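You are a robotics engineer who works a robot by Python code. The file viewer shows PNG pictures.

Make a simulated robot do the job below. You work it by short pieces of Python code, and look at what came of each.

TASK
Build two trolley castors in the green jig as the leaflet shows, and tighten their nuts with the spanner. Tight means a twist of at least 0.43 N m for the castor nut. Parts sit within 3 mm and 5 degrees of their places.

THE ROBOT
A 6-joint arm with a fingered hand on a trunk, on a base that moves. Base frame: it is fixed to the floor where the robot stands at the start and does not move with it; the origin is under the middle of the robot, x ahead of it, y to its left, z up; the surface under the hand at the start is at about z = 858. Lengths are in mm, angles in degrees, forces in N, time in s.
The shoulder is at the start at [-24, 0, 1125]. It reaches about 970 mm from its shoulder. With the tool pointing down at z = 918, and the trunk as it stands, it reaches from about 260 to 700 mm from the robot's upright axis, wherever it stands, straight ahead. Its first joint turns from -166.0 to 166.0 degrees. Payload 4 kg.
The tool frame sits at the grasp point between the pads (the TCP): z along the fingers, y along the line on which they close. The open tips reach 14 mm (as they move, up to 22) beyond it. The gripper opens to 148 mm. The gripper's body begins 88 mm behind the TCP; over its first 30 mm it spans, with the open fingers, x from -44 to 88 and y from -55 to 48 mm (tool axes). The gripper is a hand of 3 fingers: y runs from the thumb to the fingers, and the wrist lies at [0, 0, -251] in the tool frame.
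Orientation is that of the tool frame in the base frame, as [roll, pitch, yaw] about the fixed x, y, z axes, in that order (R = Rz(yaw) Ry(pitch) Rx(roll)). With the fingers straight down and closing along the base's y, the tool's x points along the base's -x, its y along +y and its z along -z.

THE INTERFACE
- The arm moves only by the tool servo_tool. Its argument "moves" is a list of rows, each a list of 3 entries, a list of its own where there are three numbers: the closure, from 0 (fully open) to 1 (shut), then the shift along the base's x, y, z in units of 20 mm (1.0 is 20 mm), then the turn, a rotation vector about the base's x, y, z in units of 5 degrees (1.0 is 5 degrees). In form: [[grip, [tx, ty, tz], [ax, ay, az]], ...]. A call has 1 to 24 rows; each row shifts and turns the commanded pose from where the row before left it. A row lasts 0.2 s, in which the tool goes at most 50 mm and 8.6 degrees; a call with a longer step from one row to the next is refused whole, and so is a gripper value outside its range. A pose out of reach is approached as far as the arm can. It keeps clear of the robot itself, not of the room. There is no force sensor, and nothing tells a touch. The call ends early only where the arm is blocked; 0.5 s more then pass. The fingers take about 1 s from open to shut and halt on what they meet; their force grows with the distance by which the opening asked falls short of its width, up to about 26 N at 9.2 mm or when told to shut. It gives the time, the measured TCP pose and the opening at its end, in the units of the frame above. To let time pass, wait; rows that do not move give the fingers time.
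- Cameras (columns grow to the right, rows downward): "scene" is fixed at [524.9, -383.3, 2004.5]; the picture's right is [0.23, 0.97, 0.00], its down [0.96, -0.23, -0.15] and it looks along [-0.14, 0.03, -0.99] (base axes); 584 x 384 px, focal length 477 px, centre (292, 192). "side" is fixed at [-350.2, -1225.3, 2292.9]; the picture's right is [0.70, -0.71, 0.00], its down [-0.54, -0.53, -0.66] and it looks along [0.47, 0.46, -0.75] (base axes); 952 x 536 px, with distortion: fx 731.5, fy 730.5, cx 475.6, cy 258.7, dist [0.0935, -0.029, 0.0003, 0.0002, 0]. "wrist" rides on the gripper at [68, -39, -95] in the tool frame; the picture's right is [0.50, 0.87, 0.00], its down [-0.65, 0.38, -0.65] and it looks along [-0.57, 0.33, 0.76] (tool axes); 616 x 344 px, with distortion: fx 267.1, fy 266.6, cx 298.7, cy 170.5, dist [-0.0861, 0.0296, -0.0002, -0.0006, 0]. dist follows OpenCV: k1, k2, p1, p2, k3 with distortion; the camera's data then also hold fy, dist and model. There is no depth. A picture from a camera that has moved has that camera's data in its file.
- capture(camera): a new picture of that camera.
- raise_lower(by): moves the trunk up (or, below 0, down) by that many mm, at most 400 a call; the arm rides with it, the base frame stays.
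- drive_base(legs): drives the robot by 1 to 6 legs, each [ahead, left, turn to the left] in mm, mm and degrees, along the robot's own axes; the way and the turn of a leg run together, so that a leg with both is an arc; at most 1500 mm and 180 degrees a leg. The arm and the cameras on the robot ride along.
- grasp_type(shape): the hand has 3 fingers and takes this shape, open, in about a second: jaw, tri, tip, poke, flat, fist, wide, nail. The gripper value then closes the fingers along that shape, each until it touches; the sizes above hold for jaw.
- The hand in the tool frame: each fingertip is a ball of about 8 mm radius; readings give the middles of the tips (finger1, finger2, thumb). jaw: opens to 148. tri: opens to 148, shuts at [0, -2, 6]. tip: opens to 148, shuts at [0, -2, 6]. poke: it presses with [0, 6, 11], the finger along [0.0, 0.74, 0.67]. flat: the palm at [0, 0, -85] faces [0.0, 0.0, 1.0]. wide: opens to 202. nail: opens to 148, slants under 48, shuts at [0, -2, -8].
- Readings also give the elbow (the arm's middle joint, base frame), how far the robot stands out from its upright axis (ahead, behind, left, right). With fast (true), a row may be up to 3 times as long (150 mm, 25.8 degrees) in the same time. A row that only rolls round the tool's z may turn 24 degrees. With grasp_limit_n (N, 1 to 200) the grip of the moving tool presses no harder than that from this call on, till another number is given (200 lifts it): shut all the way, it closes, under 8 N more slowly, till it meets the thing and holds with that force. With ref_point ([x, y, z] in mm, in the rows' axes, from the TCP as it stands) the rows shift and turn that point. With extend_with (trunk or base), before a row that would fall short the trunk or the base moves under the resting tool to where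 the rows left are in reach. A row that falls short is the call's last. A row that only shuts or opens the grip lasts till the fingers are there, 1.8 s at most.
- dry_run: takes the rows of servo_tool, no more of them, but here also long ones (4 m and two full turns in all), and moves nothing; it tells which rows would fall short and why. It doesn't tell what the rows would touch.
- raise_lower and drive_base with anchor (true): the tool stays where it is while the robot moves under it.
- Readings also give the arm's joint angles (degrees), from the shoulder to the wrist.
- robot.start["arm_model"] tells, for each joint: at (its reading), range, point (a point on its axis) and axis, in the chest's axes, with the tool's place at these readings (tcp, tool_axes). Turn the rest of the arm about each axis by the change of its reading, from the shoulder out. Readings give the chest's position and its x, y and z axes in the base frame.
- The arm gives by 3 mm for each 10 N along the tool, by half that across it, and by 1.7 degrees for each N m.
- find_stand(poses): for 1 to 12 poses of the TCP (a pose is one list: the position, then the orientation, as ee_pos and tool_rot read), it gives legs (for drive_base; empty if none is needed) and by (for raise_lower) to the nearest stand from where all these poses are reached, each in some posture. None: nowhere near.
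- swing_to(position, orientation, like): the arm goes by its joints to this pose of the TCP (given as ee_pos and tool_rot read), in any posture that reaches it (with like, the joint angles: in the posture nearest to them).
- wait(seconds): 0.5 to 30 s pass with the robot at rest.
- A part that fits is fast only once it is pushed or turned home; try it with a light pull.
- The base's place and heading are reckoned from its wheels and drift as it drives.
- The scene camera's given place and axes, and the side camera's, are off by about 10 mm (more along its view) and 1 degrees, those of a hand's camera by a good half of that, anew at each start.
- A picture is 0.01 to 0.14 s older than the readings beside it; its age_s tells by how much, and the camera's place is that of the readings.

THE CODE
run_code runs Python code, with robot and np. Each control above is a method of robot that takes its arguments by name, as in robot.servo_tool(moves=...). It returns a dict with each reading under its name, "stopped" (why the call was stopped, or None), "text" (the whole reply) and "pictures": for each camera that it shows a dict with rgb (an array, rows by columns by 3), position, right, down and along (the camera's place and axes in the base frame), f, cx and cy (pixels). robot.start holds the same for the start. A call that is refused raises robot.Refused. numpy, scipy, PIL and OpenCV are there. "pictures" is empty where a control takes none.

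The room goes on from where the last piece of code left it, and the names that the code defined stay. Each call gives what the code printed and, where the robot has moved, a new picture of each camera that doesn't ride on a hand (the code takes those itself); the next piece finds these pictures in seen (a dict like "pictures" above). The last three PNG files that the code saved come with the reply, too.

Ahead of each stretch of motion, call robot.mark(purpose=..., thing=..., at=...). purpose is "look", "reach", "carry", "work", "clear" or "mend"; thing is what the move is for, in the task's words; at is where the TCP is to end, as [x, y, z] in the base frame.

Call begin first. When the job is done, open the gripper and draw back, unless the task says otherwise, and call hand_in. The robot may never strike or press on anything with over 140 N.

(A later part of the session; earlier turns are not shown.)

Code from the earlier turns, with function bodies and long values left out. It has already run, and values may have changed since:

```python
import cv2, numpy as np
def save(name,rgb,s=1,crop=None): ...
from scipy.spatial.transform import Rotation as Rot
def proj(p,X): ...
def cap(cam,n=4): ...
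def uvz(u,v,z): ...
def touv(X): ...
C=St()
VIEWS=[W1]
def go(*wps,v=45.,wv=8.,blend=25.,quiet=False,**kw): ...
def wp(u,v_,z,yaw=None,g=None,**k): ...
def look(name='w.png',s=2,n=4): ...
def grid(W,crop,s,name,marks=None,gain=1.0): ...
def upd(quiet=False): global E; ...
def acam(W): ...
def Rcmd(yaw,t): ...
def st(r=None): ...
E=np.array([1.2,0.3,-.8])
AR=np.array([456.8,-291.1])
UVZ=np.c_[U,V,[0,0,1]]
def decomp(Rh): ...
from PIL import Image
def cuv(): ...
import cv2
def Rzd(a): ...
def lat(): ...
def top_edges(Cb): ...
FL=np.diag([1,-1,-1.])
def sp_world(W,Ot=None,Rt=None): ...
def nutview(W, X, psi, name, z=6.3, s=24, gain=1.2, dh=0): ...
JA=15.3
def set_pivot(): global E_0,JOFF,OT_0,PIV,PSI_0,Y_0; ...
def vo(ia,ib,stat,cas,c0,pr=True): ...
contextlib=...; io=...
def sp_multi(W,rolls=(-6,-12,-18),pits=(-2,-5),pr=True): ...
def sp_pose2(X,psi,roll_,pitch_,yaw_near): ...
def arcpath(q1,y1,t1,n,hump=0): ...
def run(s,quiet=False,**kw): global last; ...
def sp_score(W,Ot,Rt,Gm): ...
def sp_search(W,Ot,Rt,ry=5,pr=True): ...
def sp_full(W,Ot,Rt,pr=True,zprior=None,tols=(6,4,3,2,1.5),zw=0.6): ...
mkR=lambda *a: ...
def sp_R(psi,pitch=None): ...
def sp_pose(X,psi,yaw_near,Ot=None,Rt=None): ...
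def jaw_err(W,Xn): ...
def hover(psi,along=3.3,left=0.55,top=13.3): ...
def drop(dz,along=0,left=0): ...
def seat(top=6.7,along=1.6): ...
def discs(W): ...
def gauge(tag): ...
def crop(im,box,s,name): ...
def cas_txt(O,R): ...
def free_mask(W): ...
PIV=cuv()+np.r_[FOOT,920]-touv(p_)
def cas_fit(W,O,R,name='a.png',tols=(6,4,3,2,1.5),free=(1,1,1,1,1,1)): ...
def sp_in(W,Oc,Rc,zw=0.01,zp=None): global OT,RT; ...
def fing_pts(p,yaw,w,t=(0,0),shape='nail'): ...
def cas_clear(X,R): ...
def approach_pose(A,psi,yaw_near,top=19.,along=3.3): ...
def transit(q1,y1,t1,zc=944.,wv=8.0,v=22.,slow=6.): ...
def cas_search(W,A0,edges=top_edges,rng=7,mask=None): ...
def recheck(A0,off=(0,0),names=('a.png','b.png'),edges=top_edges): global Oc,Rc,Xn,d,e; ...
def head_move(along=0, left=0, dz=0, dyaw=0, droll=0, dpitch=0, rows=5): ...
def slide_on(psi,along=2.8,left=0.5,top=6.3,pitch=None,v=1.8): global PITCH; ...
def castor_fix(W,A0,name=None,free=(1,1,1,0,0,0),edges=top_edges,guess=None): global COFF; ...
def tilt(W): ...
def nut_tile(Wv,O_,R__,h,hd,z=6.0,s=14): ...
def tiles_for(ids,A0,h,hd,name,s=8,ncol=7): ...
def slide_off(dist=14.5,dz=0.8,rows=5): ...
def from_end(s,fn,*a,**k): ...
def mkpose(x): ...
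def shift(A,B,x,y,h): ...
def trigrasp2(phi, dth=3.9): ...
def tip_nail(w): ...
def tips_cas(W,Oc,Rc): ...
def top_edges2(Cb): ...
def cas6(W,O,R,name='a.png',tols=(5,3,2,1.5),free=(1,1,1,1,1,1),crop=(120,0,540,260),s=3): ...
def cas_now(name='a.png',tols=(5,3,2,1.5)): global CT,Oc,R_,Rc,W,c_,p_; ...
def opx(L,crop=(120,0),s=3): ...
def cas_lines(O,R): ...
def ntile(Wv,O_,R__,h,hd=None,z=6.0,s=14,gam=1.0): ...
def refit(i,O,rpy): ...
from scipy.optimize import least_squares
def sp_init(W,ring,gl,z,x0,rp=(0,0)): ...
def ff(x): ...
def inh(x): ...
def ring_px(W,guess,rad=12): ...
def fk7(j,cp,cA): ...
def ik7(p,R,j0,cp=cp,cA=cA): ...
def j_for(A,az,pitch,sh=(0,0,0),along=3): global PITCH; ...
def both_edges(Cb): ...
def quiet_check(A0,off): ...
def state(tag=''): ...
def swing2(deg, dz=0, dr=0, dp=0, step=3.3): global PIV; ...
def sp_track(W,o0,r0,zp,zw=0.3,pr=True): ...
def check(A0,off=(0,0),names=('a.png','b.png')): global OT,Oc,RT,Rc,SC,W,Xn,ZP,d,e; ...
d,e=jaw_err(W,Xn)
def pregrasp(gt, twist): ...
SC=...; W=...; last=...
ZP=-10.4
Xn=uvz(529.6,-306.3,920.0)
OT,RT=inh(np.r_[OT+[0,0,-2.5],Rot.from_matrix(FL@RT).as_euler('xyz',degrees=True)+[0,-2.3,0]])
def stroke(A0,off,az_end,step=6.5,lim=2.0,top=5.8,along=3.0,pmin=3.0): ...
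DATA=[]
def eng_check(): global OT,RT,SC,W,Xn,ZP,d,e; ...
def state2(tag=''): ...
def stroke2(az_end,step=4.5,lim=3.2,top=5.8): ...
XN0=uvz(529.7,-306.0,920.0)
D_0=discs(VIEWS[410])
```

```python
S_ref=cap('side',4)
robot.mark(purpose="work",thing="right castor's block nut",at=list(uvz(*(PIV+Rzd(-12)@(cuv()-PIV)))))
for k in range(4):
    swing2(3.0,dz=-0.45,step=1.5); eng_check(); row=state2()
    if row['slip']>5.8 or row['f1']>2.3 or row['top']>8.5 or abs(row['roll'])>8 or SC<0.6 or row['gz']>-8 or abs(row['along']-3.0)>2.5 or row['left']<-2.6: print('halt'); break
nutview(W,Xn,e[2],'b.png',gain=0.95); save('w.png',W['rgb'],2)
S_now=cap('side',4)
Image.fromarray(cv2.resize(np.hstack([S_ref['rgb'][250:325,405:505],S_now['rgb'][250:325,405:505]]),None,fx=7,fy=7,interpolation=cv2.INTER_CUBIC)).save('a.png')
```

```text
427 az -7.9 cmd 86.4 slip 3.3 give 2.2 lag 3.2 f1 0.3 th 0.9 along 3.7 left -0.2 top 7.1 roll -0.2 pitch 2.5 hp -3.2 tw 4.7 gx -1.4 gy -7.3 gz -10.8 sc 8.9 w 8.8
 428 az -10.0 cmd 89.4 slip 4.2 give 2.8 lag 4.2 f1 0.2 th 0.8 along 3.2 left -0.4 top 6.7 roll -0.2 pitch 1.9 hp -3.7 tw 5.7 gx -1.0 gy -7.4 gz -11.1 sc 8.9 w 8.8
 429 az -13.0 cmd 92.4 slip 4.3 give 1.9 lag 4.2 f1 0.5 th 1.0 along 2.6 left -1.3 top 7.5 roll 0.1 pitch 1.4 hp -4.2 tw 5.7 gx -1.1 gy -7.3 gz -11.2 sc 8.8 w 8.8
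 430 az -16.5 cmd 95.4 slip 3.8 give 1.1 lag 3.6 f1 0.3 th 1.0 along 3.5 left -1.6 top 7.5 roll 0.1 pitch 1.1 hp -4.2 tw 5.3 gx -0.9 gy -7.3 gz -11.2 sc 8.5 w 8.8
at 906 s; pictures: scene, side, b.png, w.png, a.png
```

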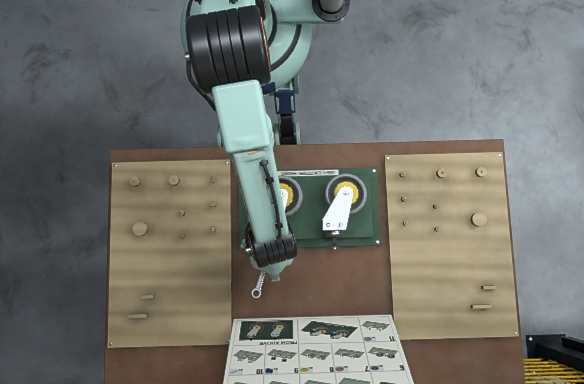

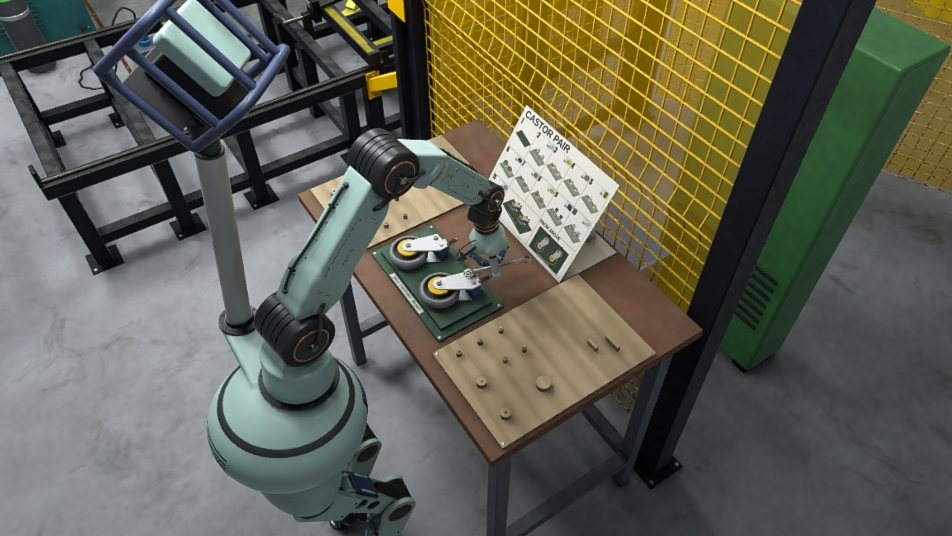

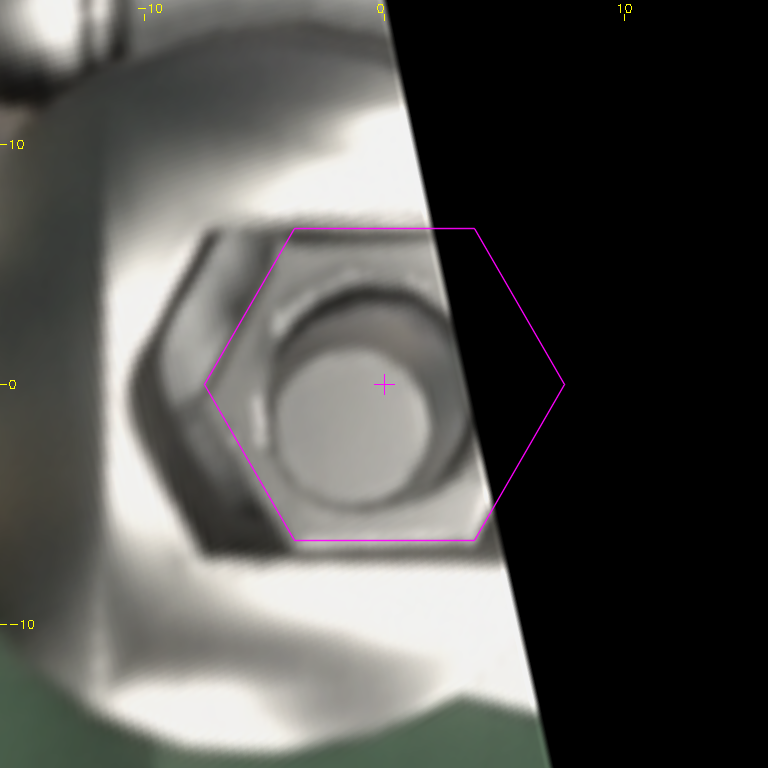

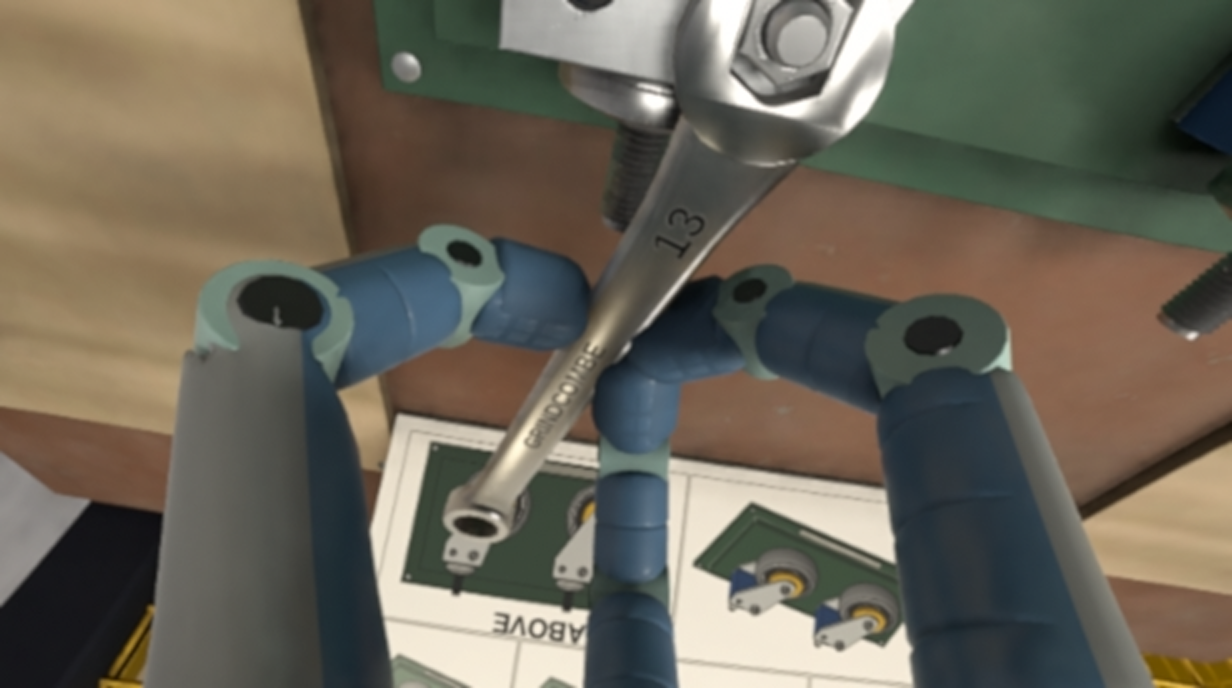

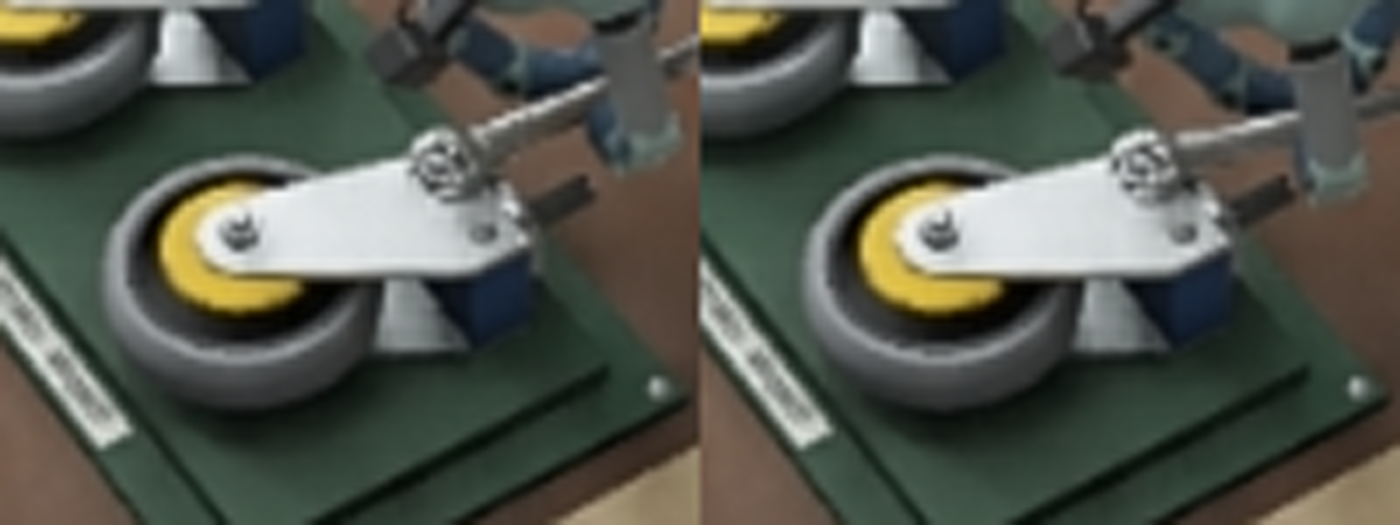

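```python
def swing2(deg,dz=0,dr=0,dp=0,step=3.3,dy=0):
    # clockwise by deg about PIV; dp pitches the hand head-down and dy yaws it, both about the grip
    global PIV,Y_0
    n=int(np.ceil(abs(deg)/step)); q0=cuv(); y0=C.yaw; Rh=Rcmd(C.yaw,C.t).as_matrix(); s=[]
    r=q0-PIV; rad=np.r_[r[:2]/np.linalg.norm(r[:2]),0]; g=OT+RT@[-62,-0.9,-1.9]; ax=UVZ@Rzd(e[2])[:,1]
    for k in range(1,n+1):
        f=k/n; a=-deg*f; Rn=Rzd(dy*f)@Rot.from_rotvec(ax*dp*f,degrees=True).as_matrix()@Rh
        q=PIV+Rzd(a)@(r+rad*dr*f+touv(Rh@g-Rn@g))+[0,0,dz*f]; y,t=decomp(Rzd(a)@Rn); y=y0+a+(y-y0-a+180)%360-180
        s.append(np.r_[uvz(*q),y,1.0,t])
    run(np.array(s),quiet=True); PIV=PIV+[0,0,dz]; Y_0+=dy
def side_shift(ref,box):
    S=cap('side',3); x0,y0,x1,y1=box
    a=ref['rgb'][y0:y1,x0:x1].astype(np.float32).mean(2); b=S['rgb'][y0:y1,x0:x1].astype(np.float32).mean(2)
    M=np.eye(2,3,dtype=np.float32)
    try: cv2.findTransformECC(a,b,M,cv2.MOTION_TRANSLATION,(3,50,1e-5),None,1)
    except Exception: return np.array([9.,9.])
    return M[:,2]
BOXR=(424,277,462,296)
def stroke2(az_end,step=4.0,lim=2.8,top=6.2,box=BOXR,tw0=1.7,pmin=1.5):
    row=DATA[-1]
    while row['az']-az_end>1.2:
        n=np.ceil((row['az']-az_end)/step-0.05); a=(row['az']-az_end)/n
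        dh=np.clip(top-row['top'],-1.2,0.3)*0.55
        dy=np.clip(row['tw']-row['slip']-tw0,-1,1)*0.9
        if row['pitch']<pmin and dh<0: swing2(a,dp=-dh/1.08,dy=dy)
        else: swing2(a,dz=dh,dy=dy)
        eng_check(); sh=side_shift(S_ref,box); row=state2('side %.2f %.2f'%tuple(sh))
        if row['slip']>lim or row['f1']>2.0 or row['top']>8.6 or abs(row['roll'])>10 or SC<0.6 or row['gz']>-8 or abs(row['along']-3.3)>3.5 or np.hypot(*sh)>0.55: print('halt'); break
    nutview(W,Xn,e[2],'b.png',gain=0.95); save('w.png',W['rgb'],2)
set_pivot(); state2('reset'); print(side_shift(S_ref,BOXR))
robot.mark(purpose="work",thing="right castor's block nut",at=list(uvz(*(PIV+Rzd(-22)@(cuv()-PIV)))))
stroke2(-39.,step=4.5)
```

```text
reset 430 az -16.5 cmd 0.0 slip 0.0 give 0.0 lag -0.0 f1 0.3 th 1.0 along 3.5 left -1.6 top 7.5 roll 0.1 pitch 1.1 hp -4.2 tw 5.3 gx -0.9 gy -7.3 gz -11.2 sc 8.5 w 8.8
[-0.01816879  0.06996824]
side -0.01 0.08 431 az -20.8 cmd 4.5 slip 0.2 give 0.8 lag -0.0 f1 -0.2 th 1.4 along 2.2 left -0.6 top 7.2 roll -0.7 pitch 1.3 hp -4.9 tw 4.5 gx -1.1 gy -7.1 gz -10.8 sc 8.6 w 8.1
side 0.01 0.10 432 az -25.0 cmd 9.1 slip 0.5 give 1.6 lag 0.4 f1 -0.0 th 1.5 along 3.7 left -0.3 top 7.2 roll 2.5 pitch 0.5 hp -5.4 tw 4.1 gx -1.1 gy -7.2 gz -10.9 sc 9.0 w 8.0
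side -0.09 0.31 433 az -26.8 cmd 12.6 slip 2.3 give 1.1 lag 2.2 f1 -0.2 th 1.6 along 2.1 left -2.3 top 6.9 roll -5.2 pitch 2.3 hp -6.3 tw 4.9 gx -1.4 gy -6.8 gz -11.1 sc 8.6 w 8.0
side -0.13 0.42 434 az -29.3 cmd 16.7 slip 3.9 give 1.5 lag 4.1 f1 -0.4 th 1.8 along 2.3 left -3.8 top 9.9 roll -0.4 pitch -1.1 hp -8.5 tw 5.4 gx -0.7 gy -7.1 gz -12.0 sc 9.2 w 8.0
halt
at 908 s; pictures: scene, side, b.png, w.png
```

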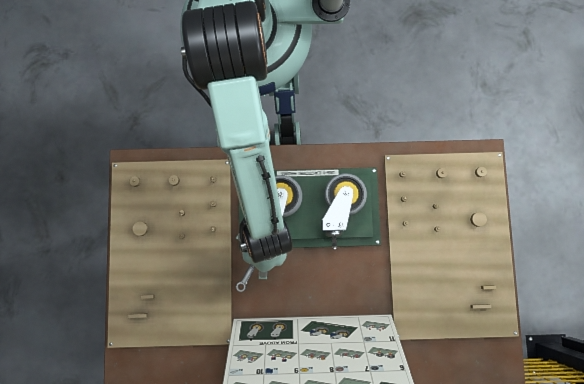

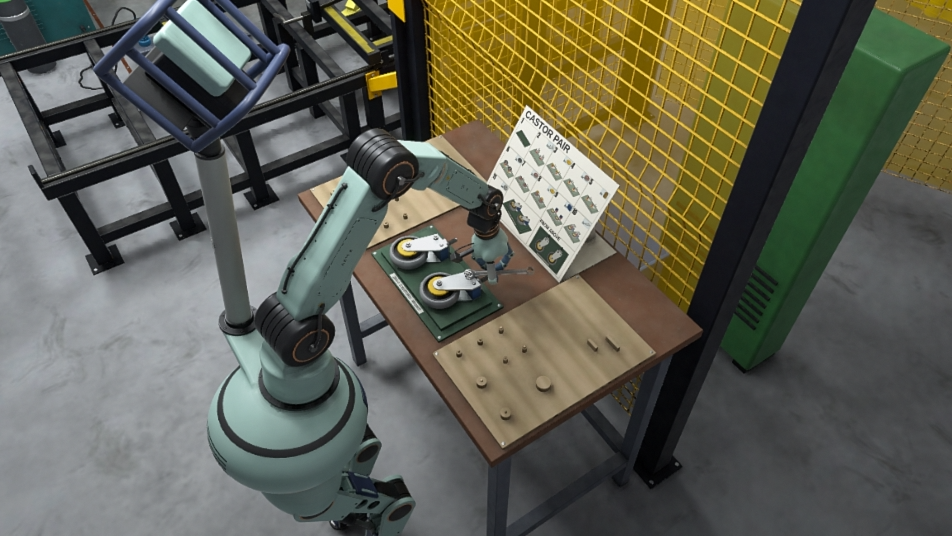

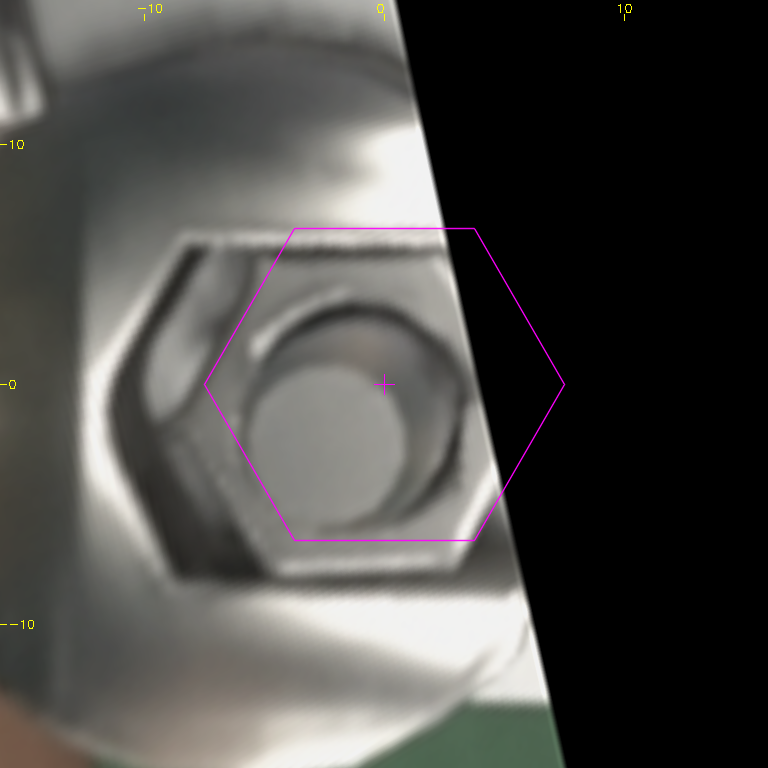

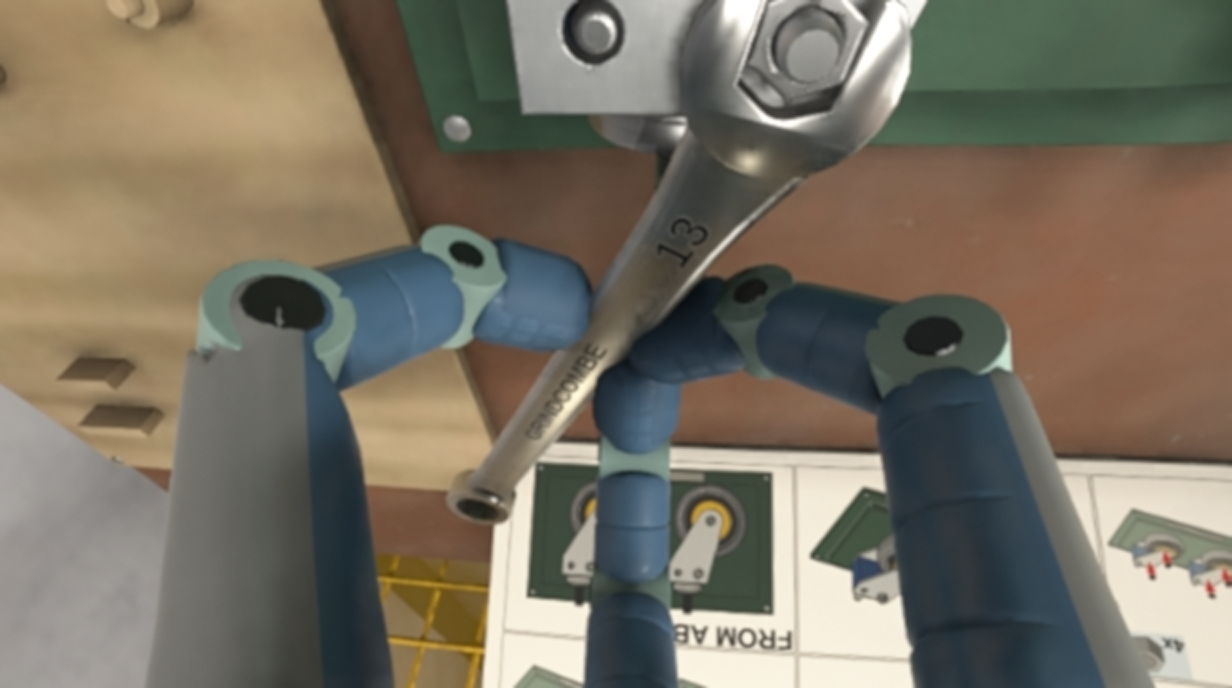

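```python
robot.mark(purpose="work",thing="right castor's block nut",at=list(uvz(*(PIV+Rzd(4)@(cuv()-PIV)))))
swing2(-4.2,dz=0.6,step=1.4); eng_check(); sh=side_shift(S_ref,BOXR); row=state2('side %.2f %.2f'%tuple(sh)); st()
nutview(W,Xn,e[2],'b.png',gain=0.95); save('w.png',W['rgb'],2)
```

```text
side -0.22 0.46 435 az -28.9 cmd 12.5 slip 0.0 give -1.1 lag 0.0 f1 -0.6 th 1.3 along 3.2 left -2.6 top 7.6 roll -1.7 pitch 0.6 hp -7.0 tw 2.1 gx -1.6 gy -7.2 gz -10.5 sc 9.0 w 8.1
t909.7 uvz [ 590.2 -332.5  917.4] err [0.8 1.  0.8] yaw 137.6 rerr [ 0.1   0.2  -0.14] w 8.1 J6 -42.5 tips [[4.2, 4.6, -9.0], [-5.2, 5.2, -9.0], [0.4, -19.8, -8.3]]
at 910 s; pictures: scene, side, b.png, w.png
```

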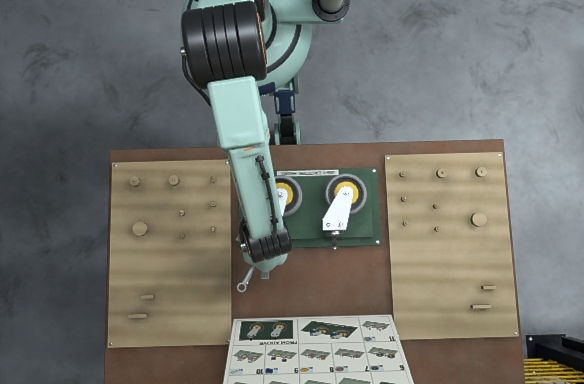

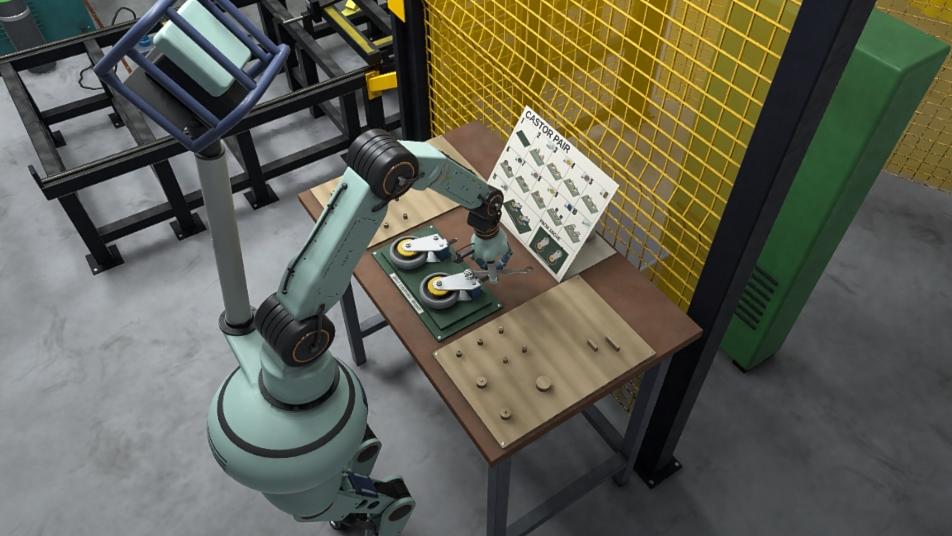

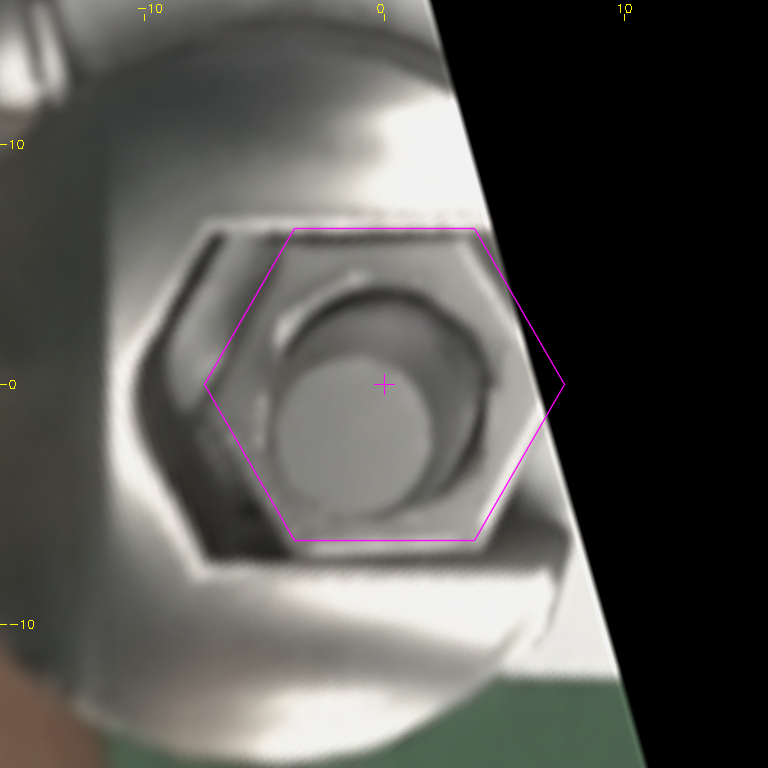

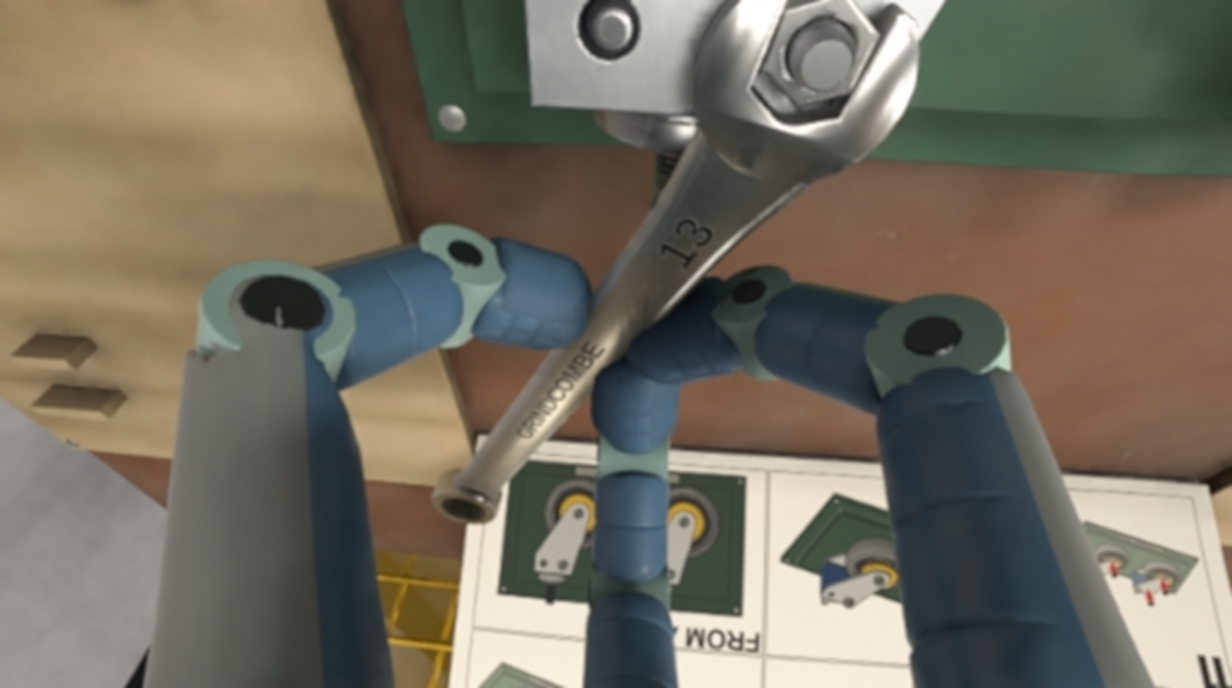

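```python
S_now=cap('side',8)
cr=lambda S:cv2.resize(S['rgb'][255:322,410:500].astype(np.float32),None,fx=8,fy=8,interpolation=cv2.INTER_CUBIC)
A_,B_=cr(S_ref),cr(S_now)
Image.fromarray(np.vstack([np.hstack([A_,B_]),np.hstack([128+2*(B_-A_),np.stack([A_.mean(2),B_.mean(2),B_.mean(2)],-1)])]).clip(0,255).astype(np.uint8)).save('a.png')
for nm,bx in (('wheel',(418,275,450,310)),('plate mid',(445,272,462,294)),('block',(466,287,484,302)),('jig corner',(480,298,503,316)),('label',(404,288,424,318))): print(nm,side_shift(S_ref,bx).round(2))
```

```text
wheel [-0.2   0.38]
plate mid [-0.15  0.37]
block [0.11 0.44]
jig corner [-0.01  0.01]
label [-0.01  0.  ]
at 910 s; pictures: a.png
```

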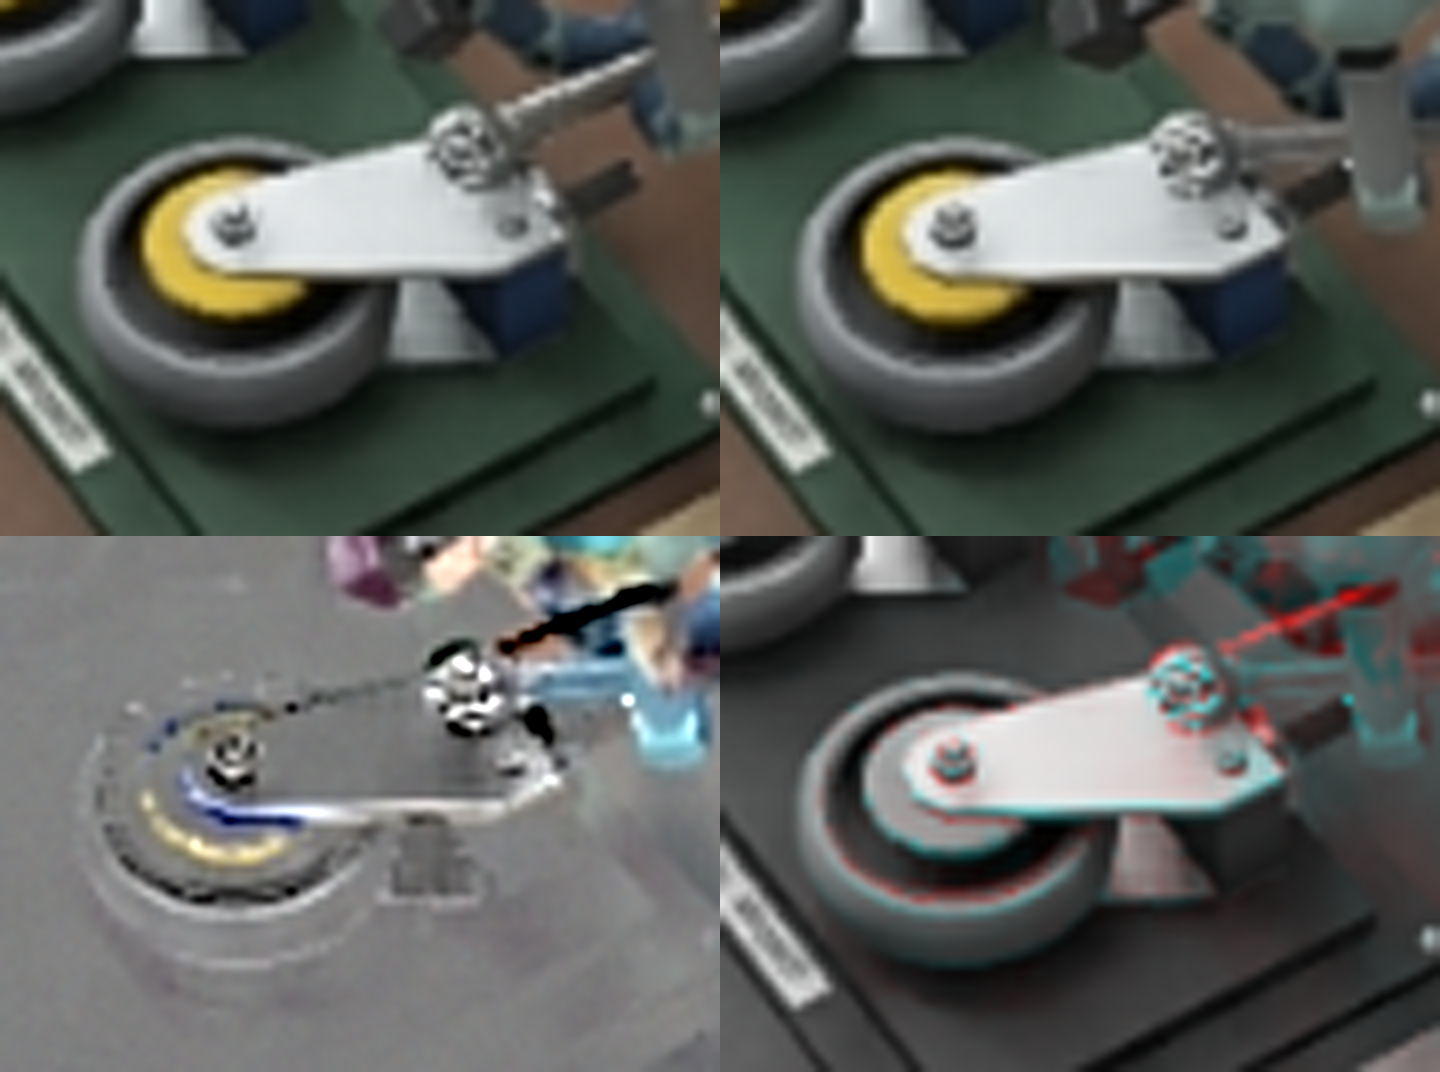

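```python
q0=cuv(); dd=Rzd(e[2]+JA)@np.array([-1,0,0.]); lf=Rzd(e[2]+JA)@np.array([0,1,0.])
robot.mark(purpose="clear",thing="right castor's block nut",at=list(uvz(*(q0+17*dd))))
go(wp(*(q0+8.5*dd-0.8*lf),v=2.8)); eng_check(); sh=side_shift(S_ref,BOXR); row=state2('side %.2f %.2f'%tuple(sh))
if row['along']>7.5 and np.hypot(*sh)<0.8 and SC>0.6:
    go(wp(*(q0+17*dd-0.8*lf+[0,0,0.5]),v=4.3)); eng_check(); sh=side_shift(S_ref,BOXR); row=state2('side %.2f %.2f'%tuple(sh))
save('w.png',W['rgb'],2)
```

```text
t910.8 uvz [ 593.8 -332.7  917.9] err [-4.   2.   1.3] yaw 137.6 rerr [ 0.15  0.29 -0.24] w 8.3 J6 -42.7 tips [[4.2, 4.6, -9.0], [-5.2, 5.2, -9.0], [0.4, -19.8, -8.3]]
side 0.19 -0.17 436 az -28.7 cmd 12.5 slip 0.2 give -1.5 lag -1.9 f1 -0.4 th 1.1 along 4.8 left -1.3 top 6.1 roll -0.2 pitch 1.3 hp -5.7 tw 2.3 gx 0.7 gy -7.2 gz -10.3 sc 8.9 w 8.3
at 911 s; pictures: scene, side, w.png
```

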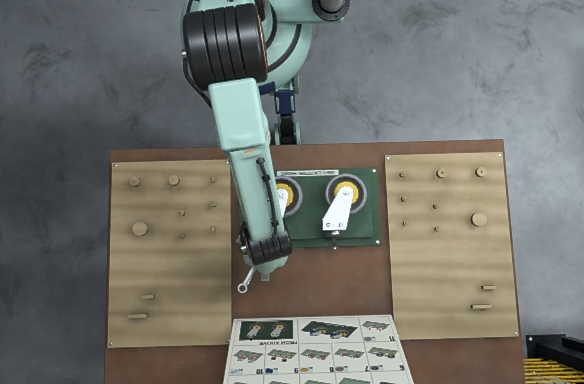

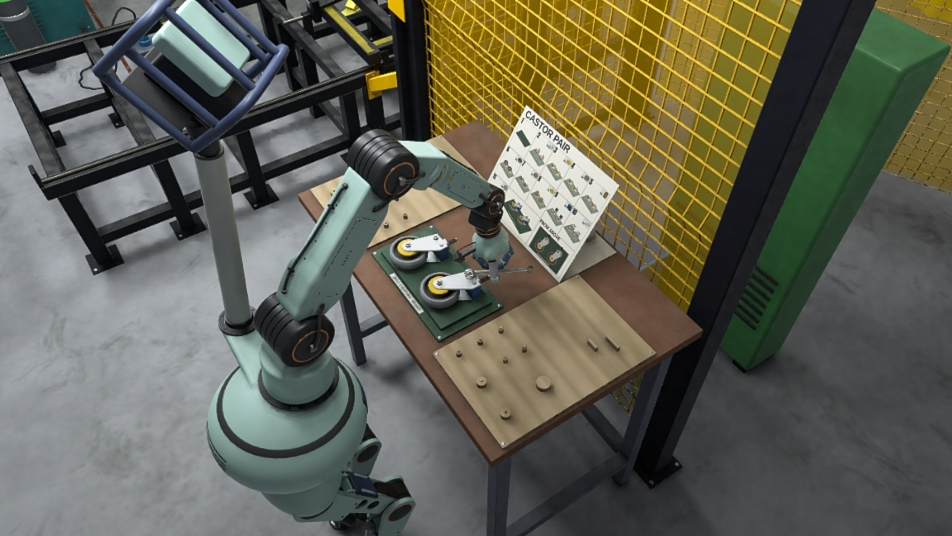

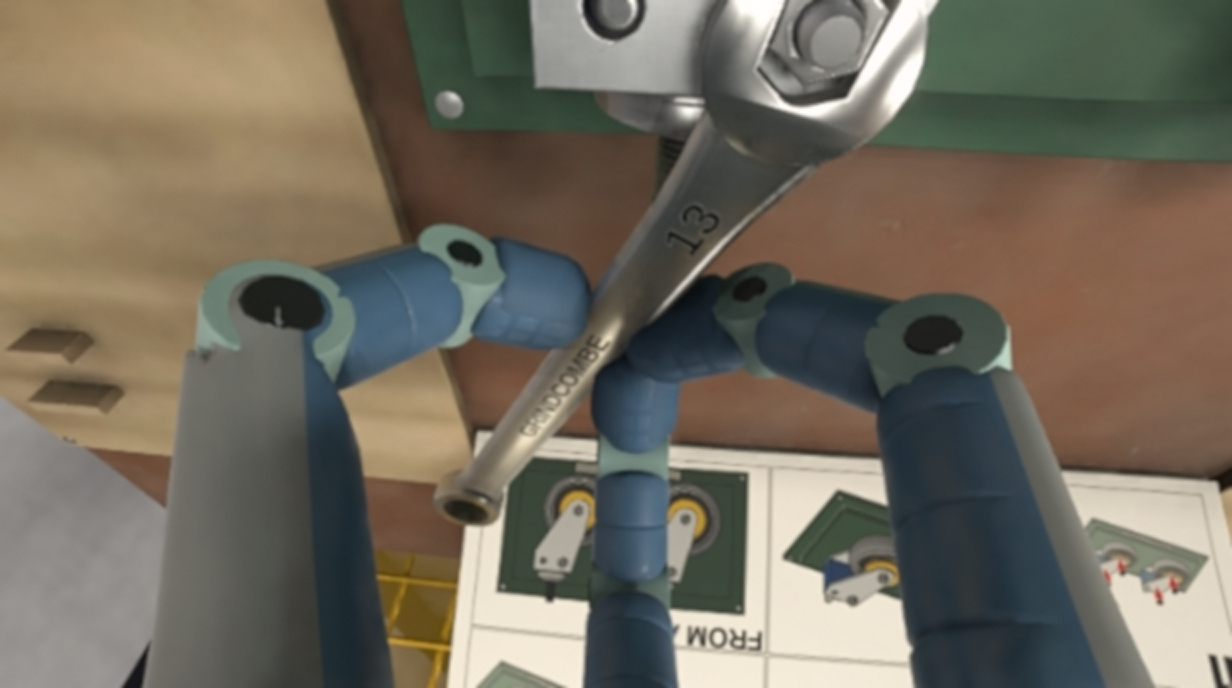

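```python
robot.mark(purpose="mend",thing="spanner",at=list(uvz(*(cuv()-4.2*dd))))
go(wp(*(cuv()-4.2*dd),v=2.2),quiet=True); eng_check(); sh=side_shift(S_ref,BOXR); row=state2('side %.2f %.2f'%tuple(sh)); st()
set_pivot(); az0=row['az']
for k in range(3):
    swing2(-2.2 if k==0 else -1.3,step=1.3); eng_check(); sh=side_shift(S_ref,BOXR); row=state2('side %.2f %.2f'%tuple(sh))
    if row['az']-az0>1.4: break
nutview(W,Xn,e[2],'b.png',gain=0.95)
```

```text
side 0.17 -0.05 437 az -29.0 cmd 12.5 slip -0.1 give -1.2 lag -1.8 f1 -0.4 th 1.2 along 4.1 left -0.9 top 6.2 roll -0.4 pitch 1.7 hp -5.5 tw 1.9 gx 0.2 gy -7.0 gz -10.1 sc 8.9 w 8.3
t911.6 uvz [ 592.5 -331.3  918.5] err [-1.3  2.5  1.9] yaw 137.6 rerr [ 0.24  0.24 -0.13] w 8.3 J6 -42.6 tips [[4.2, 4.6, -9.0], [-5.2, 5.2, -9.0], [0.4, -19.8, -8.3]]
side 0.08 -0.14 438 az -28.2 cmd -2.2 slip -1.4 give -0.4 lag -1.6 f1 -0.7 th 1.2 along 4.8 left 0.2 top 5.1 roll 0.1 pitch 0.8 hp -6.6 tw 0.6 gx 0.3 gy -7.1 gz -10.2 sc 8.8 w 8.3
side 0.09 -0.15 439 az -27.1 cmd -3.5 slip -1.7 give -0.2 lag -1.7 f1 -0.7 th 1.1 along 6.8 left 0.3 top 5.2 roll -0.8 pitch 1.4 hp -6.3 tw 0.2 gx -0.1 gy -7.2 gz -10.1 sc 8.9 w 8.3
at 913 s; pictures: scene, side, b.png
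```

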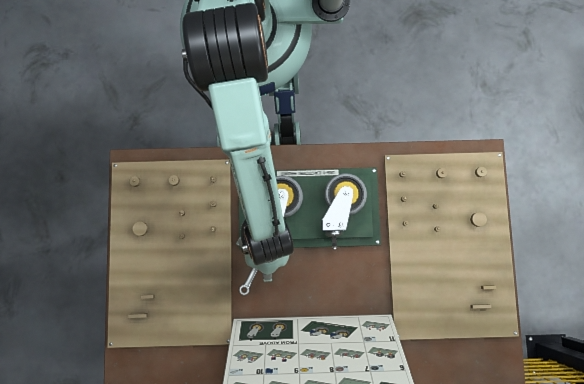

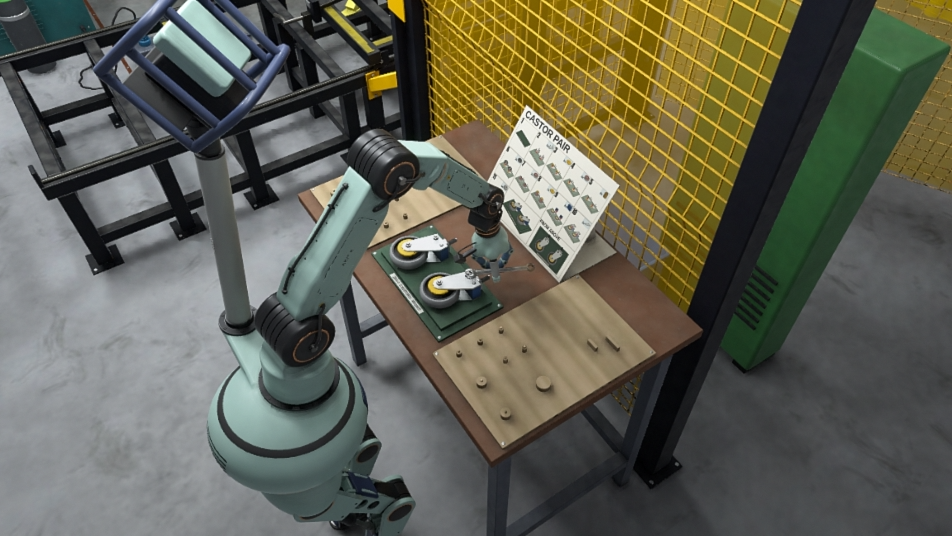

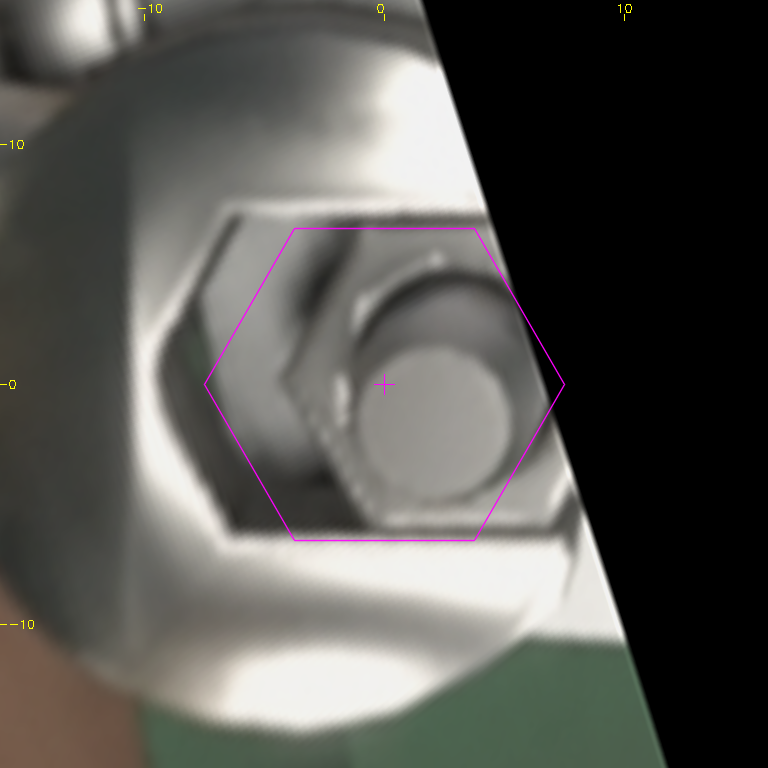

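```python
q0=cuv(); dd=Rzd(e[2]+JA)@np.array([-1,0,0.])
robot.mark(purpose="clear",thing="right castor's block nut",at=list(uvz(*(q0+13*dd))))
go(wp(*(q0+13*dd+[0,0,1.5]),v=4.4),quiet=True); eng_check(); sh=side_shift(S_ref,BOXR); row=state2('side %.2f %.2f'%tuple(sh))
if row['along']>16.5 and np.hypot(*sh)<0.5 and SC>0.6:
    Xn=XN0; set_pivot()
    robot.mark(purpose="carry",thing="spanner",at=list(uvz(*(PIV+Rzd(60)@(cuv()-PIV)))))
    swing2(-(33.0-row['az']),dz=4.2,dp=3.0,step=7.6)
    COFF=np.array([1.0,0.9,-0.2]); check(AR,(72,-16),names=('a.png',None)); jaw_err(W,XN0)
```

```text
side 0.08 -0.15 440 az -26.1 cmd -3.5 slip -0.7 give -0.1 lag -1.5 f1 -0.6 th 1.0 along 17.0 left -0.9 top 5.8 roll -0.7 pitch 1.6 hp -6.1 tw 1.2 gx -0.1 gy -7.4 gz -10.3 sc 8.8 w 8.3
view 441
true [ 593.06 -253.15  922.16] E [ 1.02  1.06 -0.24] cam-ee [-0.1  2.2 -0.9] rot [-0.11  0.41 -0.11]
jaw [ 61.28  -9.08 -15.7 ] rpy [-3.39 -6.07  1.06] grip [-0.4  -7.07 -9.7 ] score 0.89
res 0.27 11 / 417 castor off [ 1.41  0.94 -2.94]
nut from jaw centre: along 18.16, left -2.29; jaw top over plate 9.88; roll -0.9 pitch 4.3 psi 212.84
nut from jaw centre: along 18.61, left -2.65; jaw top over plate 7.14; roll -0.9 pitch 4.3 psi 212.84
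at 916 s; pictures: scene, side, a.png
```

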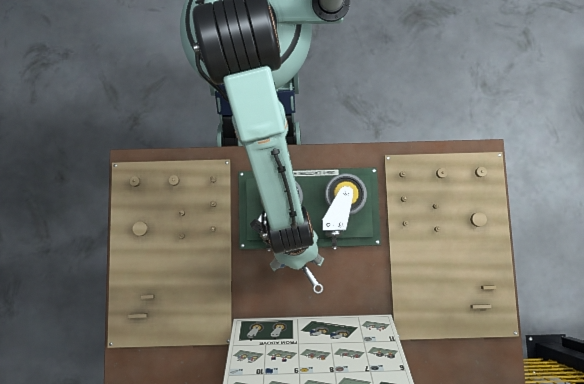

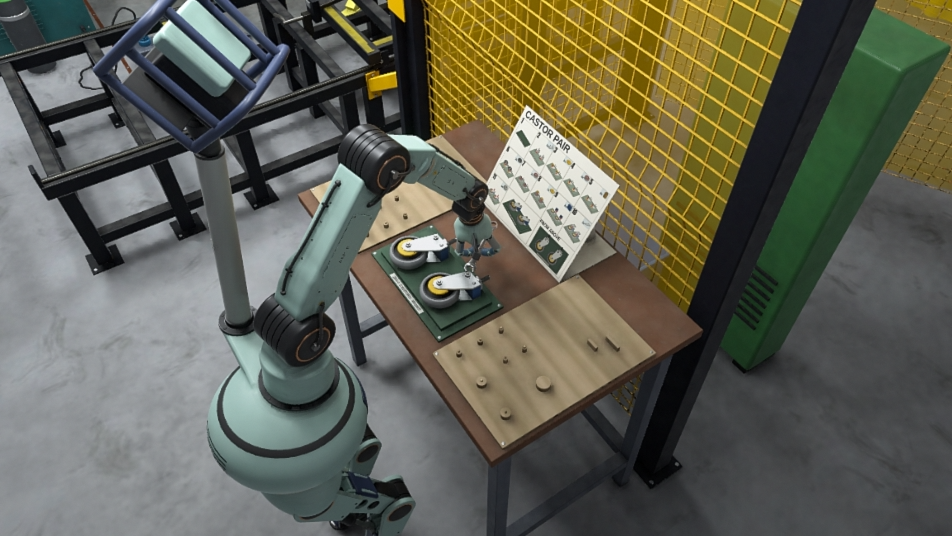

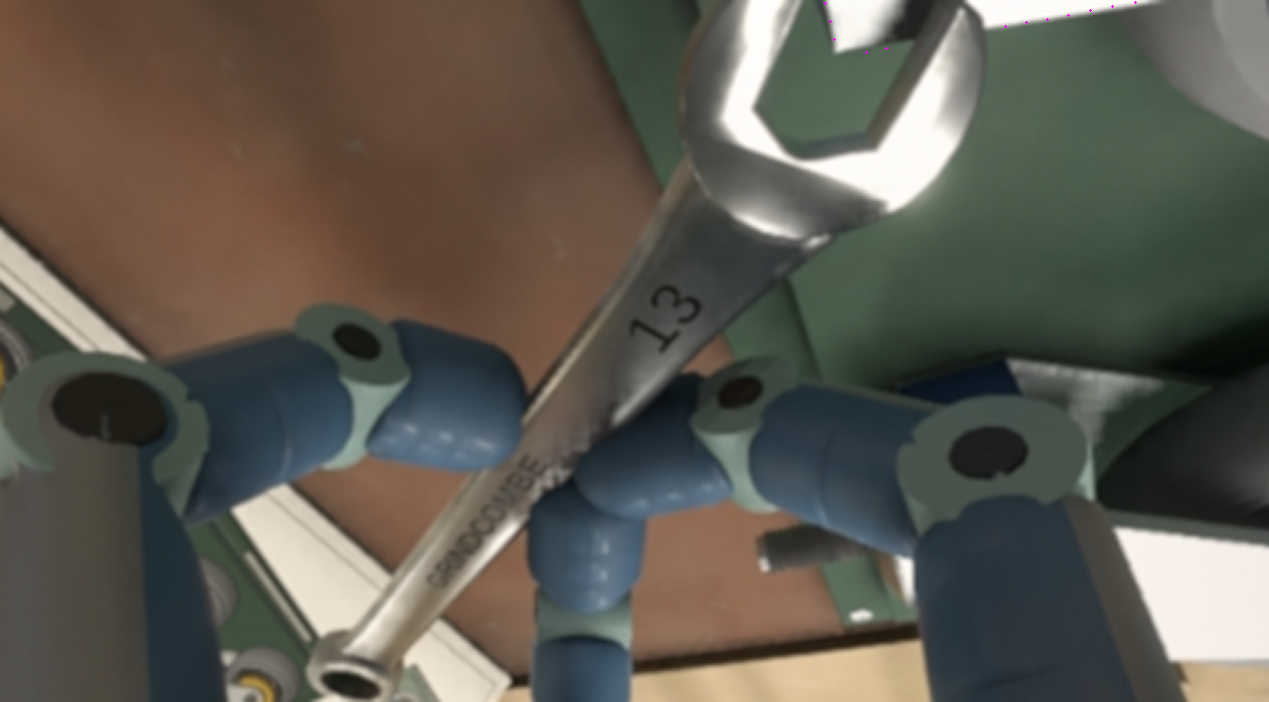

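```python
c_,p_,R_=acam(W)
def on_plane(c,px,z):
    r=least_squares(lambda x:proj(c,uvz(x[0],x[1],z))-np.array(px),[530,-290]); return r.x
grid(W,(385,0,445,40),16,'g.png',marks=[proj(c_,XN0+UVZ@[12,12,0])])
for z in (919.3,920.,920.7):
    k=on_plane(c_,[409.2,18.9],z); print(z,k-[12,12]); jaw_err(W,uvz(k[0]-12,k[1]-12,z))
```

```text
919.3 [ 530.4818275  -307.29844404]
nut from jaw centre: along 19.06, left -1.20; jaw top over plate 7.84; roll -0.9 pitch 4.3 psi 212.84
920.0 [ 530.53491745 -307.58443354]
nut from jaw centre: along 19.23, left -0.97; jaw top over plate 7.14; roll -0.9 pitch 4.3 psi 212.84
920.7 [ 530.5880074  -307.87042303]
nut from jaw centre: along 19.41, left -0.74; jaw top over plate 6.44; roll -0.9 pitch 4.3 psi 212.84
at 916 s; pictures: g.png
```

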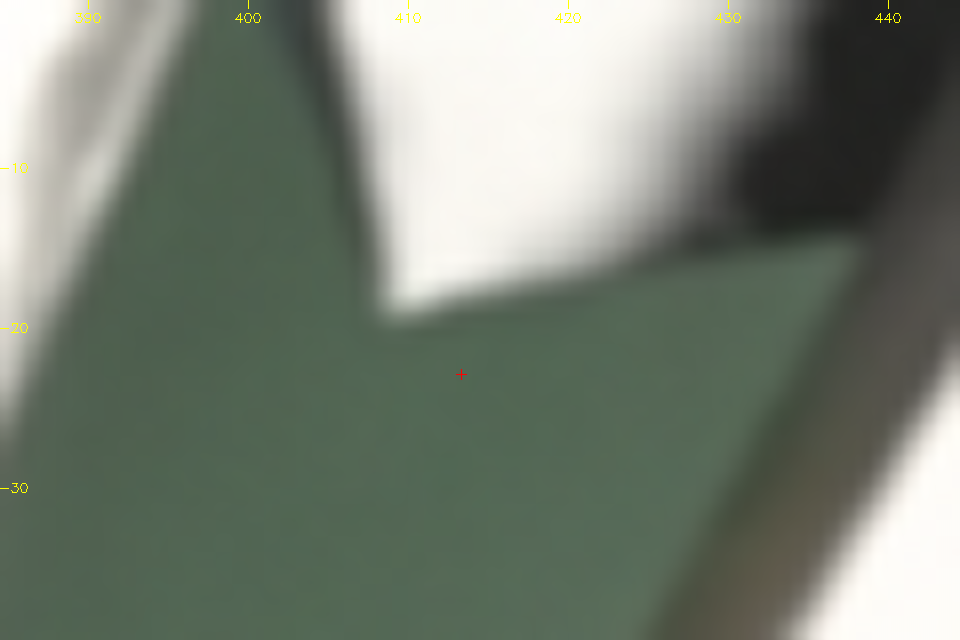

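```python
k=on_plane(c_,[408.4,19.3],920.); XN0=uvz(k[0]-12,k[1]-12,920.); Xn=XN0; d,e=jaw_err(W,Xn)
robot.mark(purpose="work",thing="right castor's block nut",at=list(C.p+UVZ@(Rzd(228)@[16,0,-1])))
slide_on(213.0,along=2.4,left=0.5,top=6.2,v=2.4)
eng_check(); S_ref2=cap('side',4); set_pivot(); D_0=discs(W); row=state2('side %.2f %.2f'%tuple(side_shift(S_ref,BOXR))); st()
nutview(W,Xn,e[2],'b.png',gain=0.95); save('w.png',W['rgb'],2)
```

```text
nut from jaw centre: along 19.07, left -0.81; jaw top over plate 7.14; roll -0.9 pitch 4.3 psi 212.84
first [-3.59 -1.96 -0.8 ] 0.16 [-0.58 -0.67]
t917.8 uvz [ 579.5 -264.7  922.6] err [-0.5  1.   1. ] yaw 200.3 rerr [-0.08  0.16 -0.11] w 8.3 J6 -110.5 tips [[4.2, 4.6, -9.0], [-6.1, 5.0, -9.2], [0.4, -19.8, -8.3]]
side 0.02 -0.11 442 az 32.1 cmd 0.0 slip 0.0 give 0.0 lag -0.0 f1 0.0 th 0.0 along 2.7 left 2.9 top 6.7 roll 0.1 pitch 4.8 hp -5.7 tw 0.1 gx -0.4 gy -7.2 gz -10.0 sc 9.2 w 8.3
t917.8 uvz [ 579.5 -264.7  922.6] err [-0.5  1.   1. ] yaw 200.3 rerr [-0.08  0.16 -0.11] w 8.3 J6 -110.5 tips [[4.2, 4.6, -9.0], [-6.1, 5.0, -9.2], [0.4, -19.8, -8.3]]
at 918 s; pictures: scene, side, b.png, w.png
```

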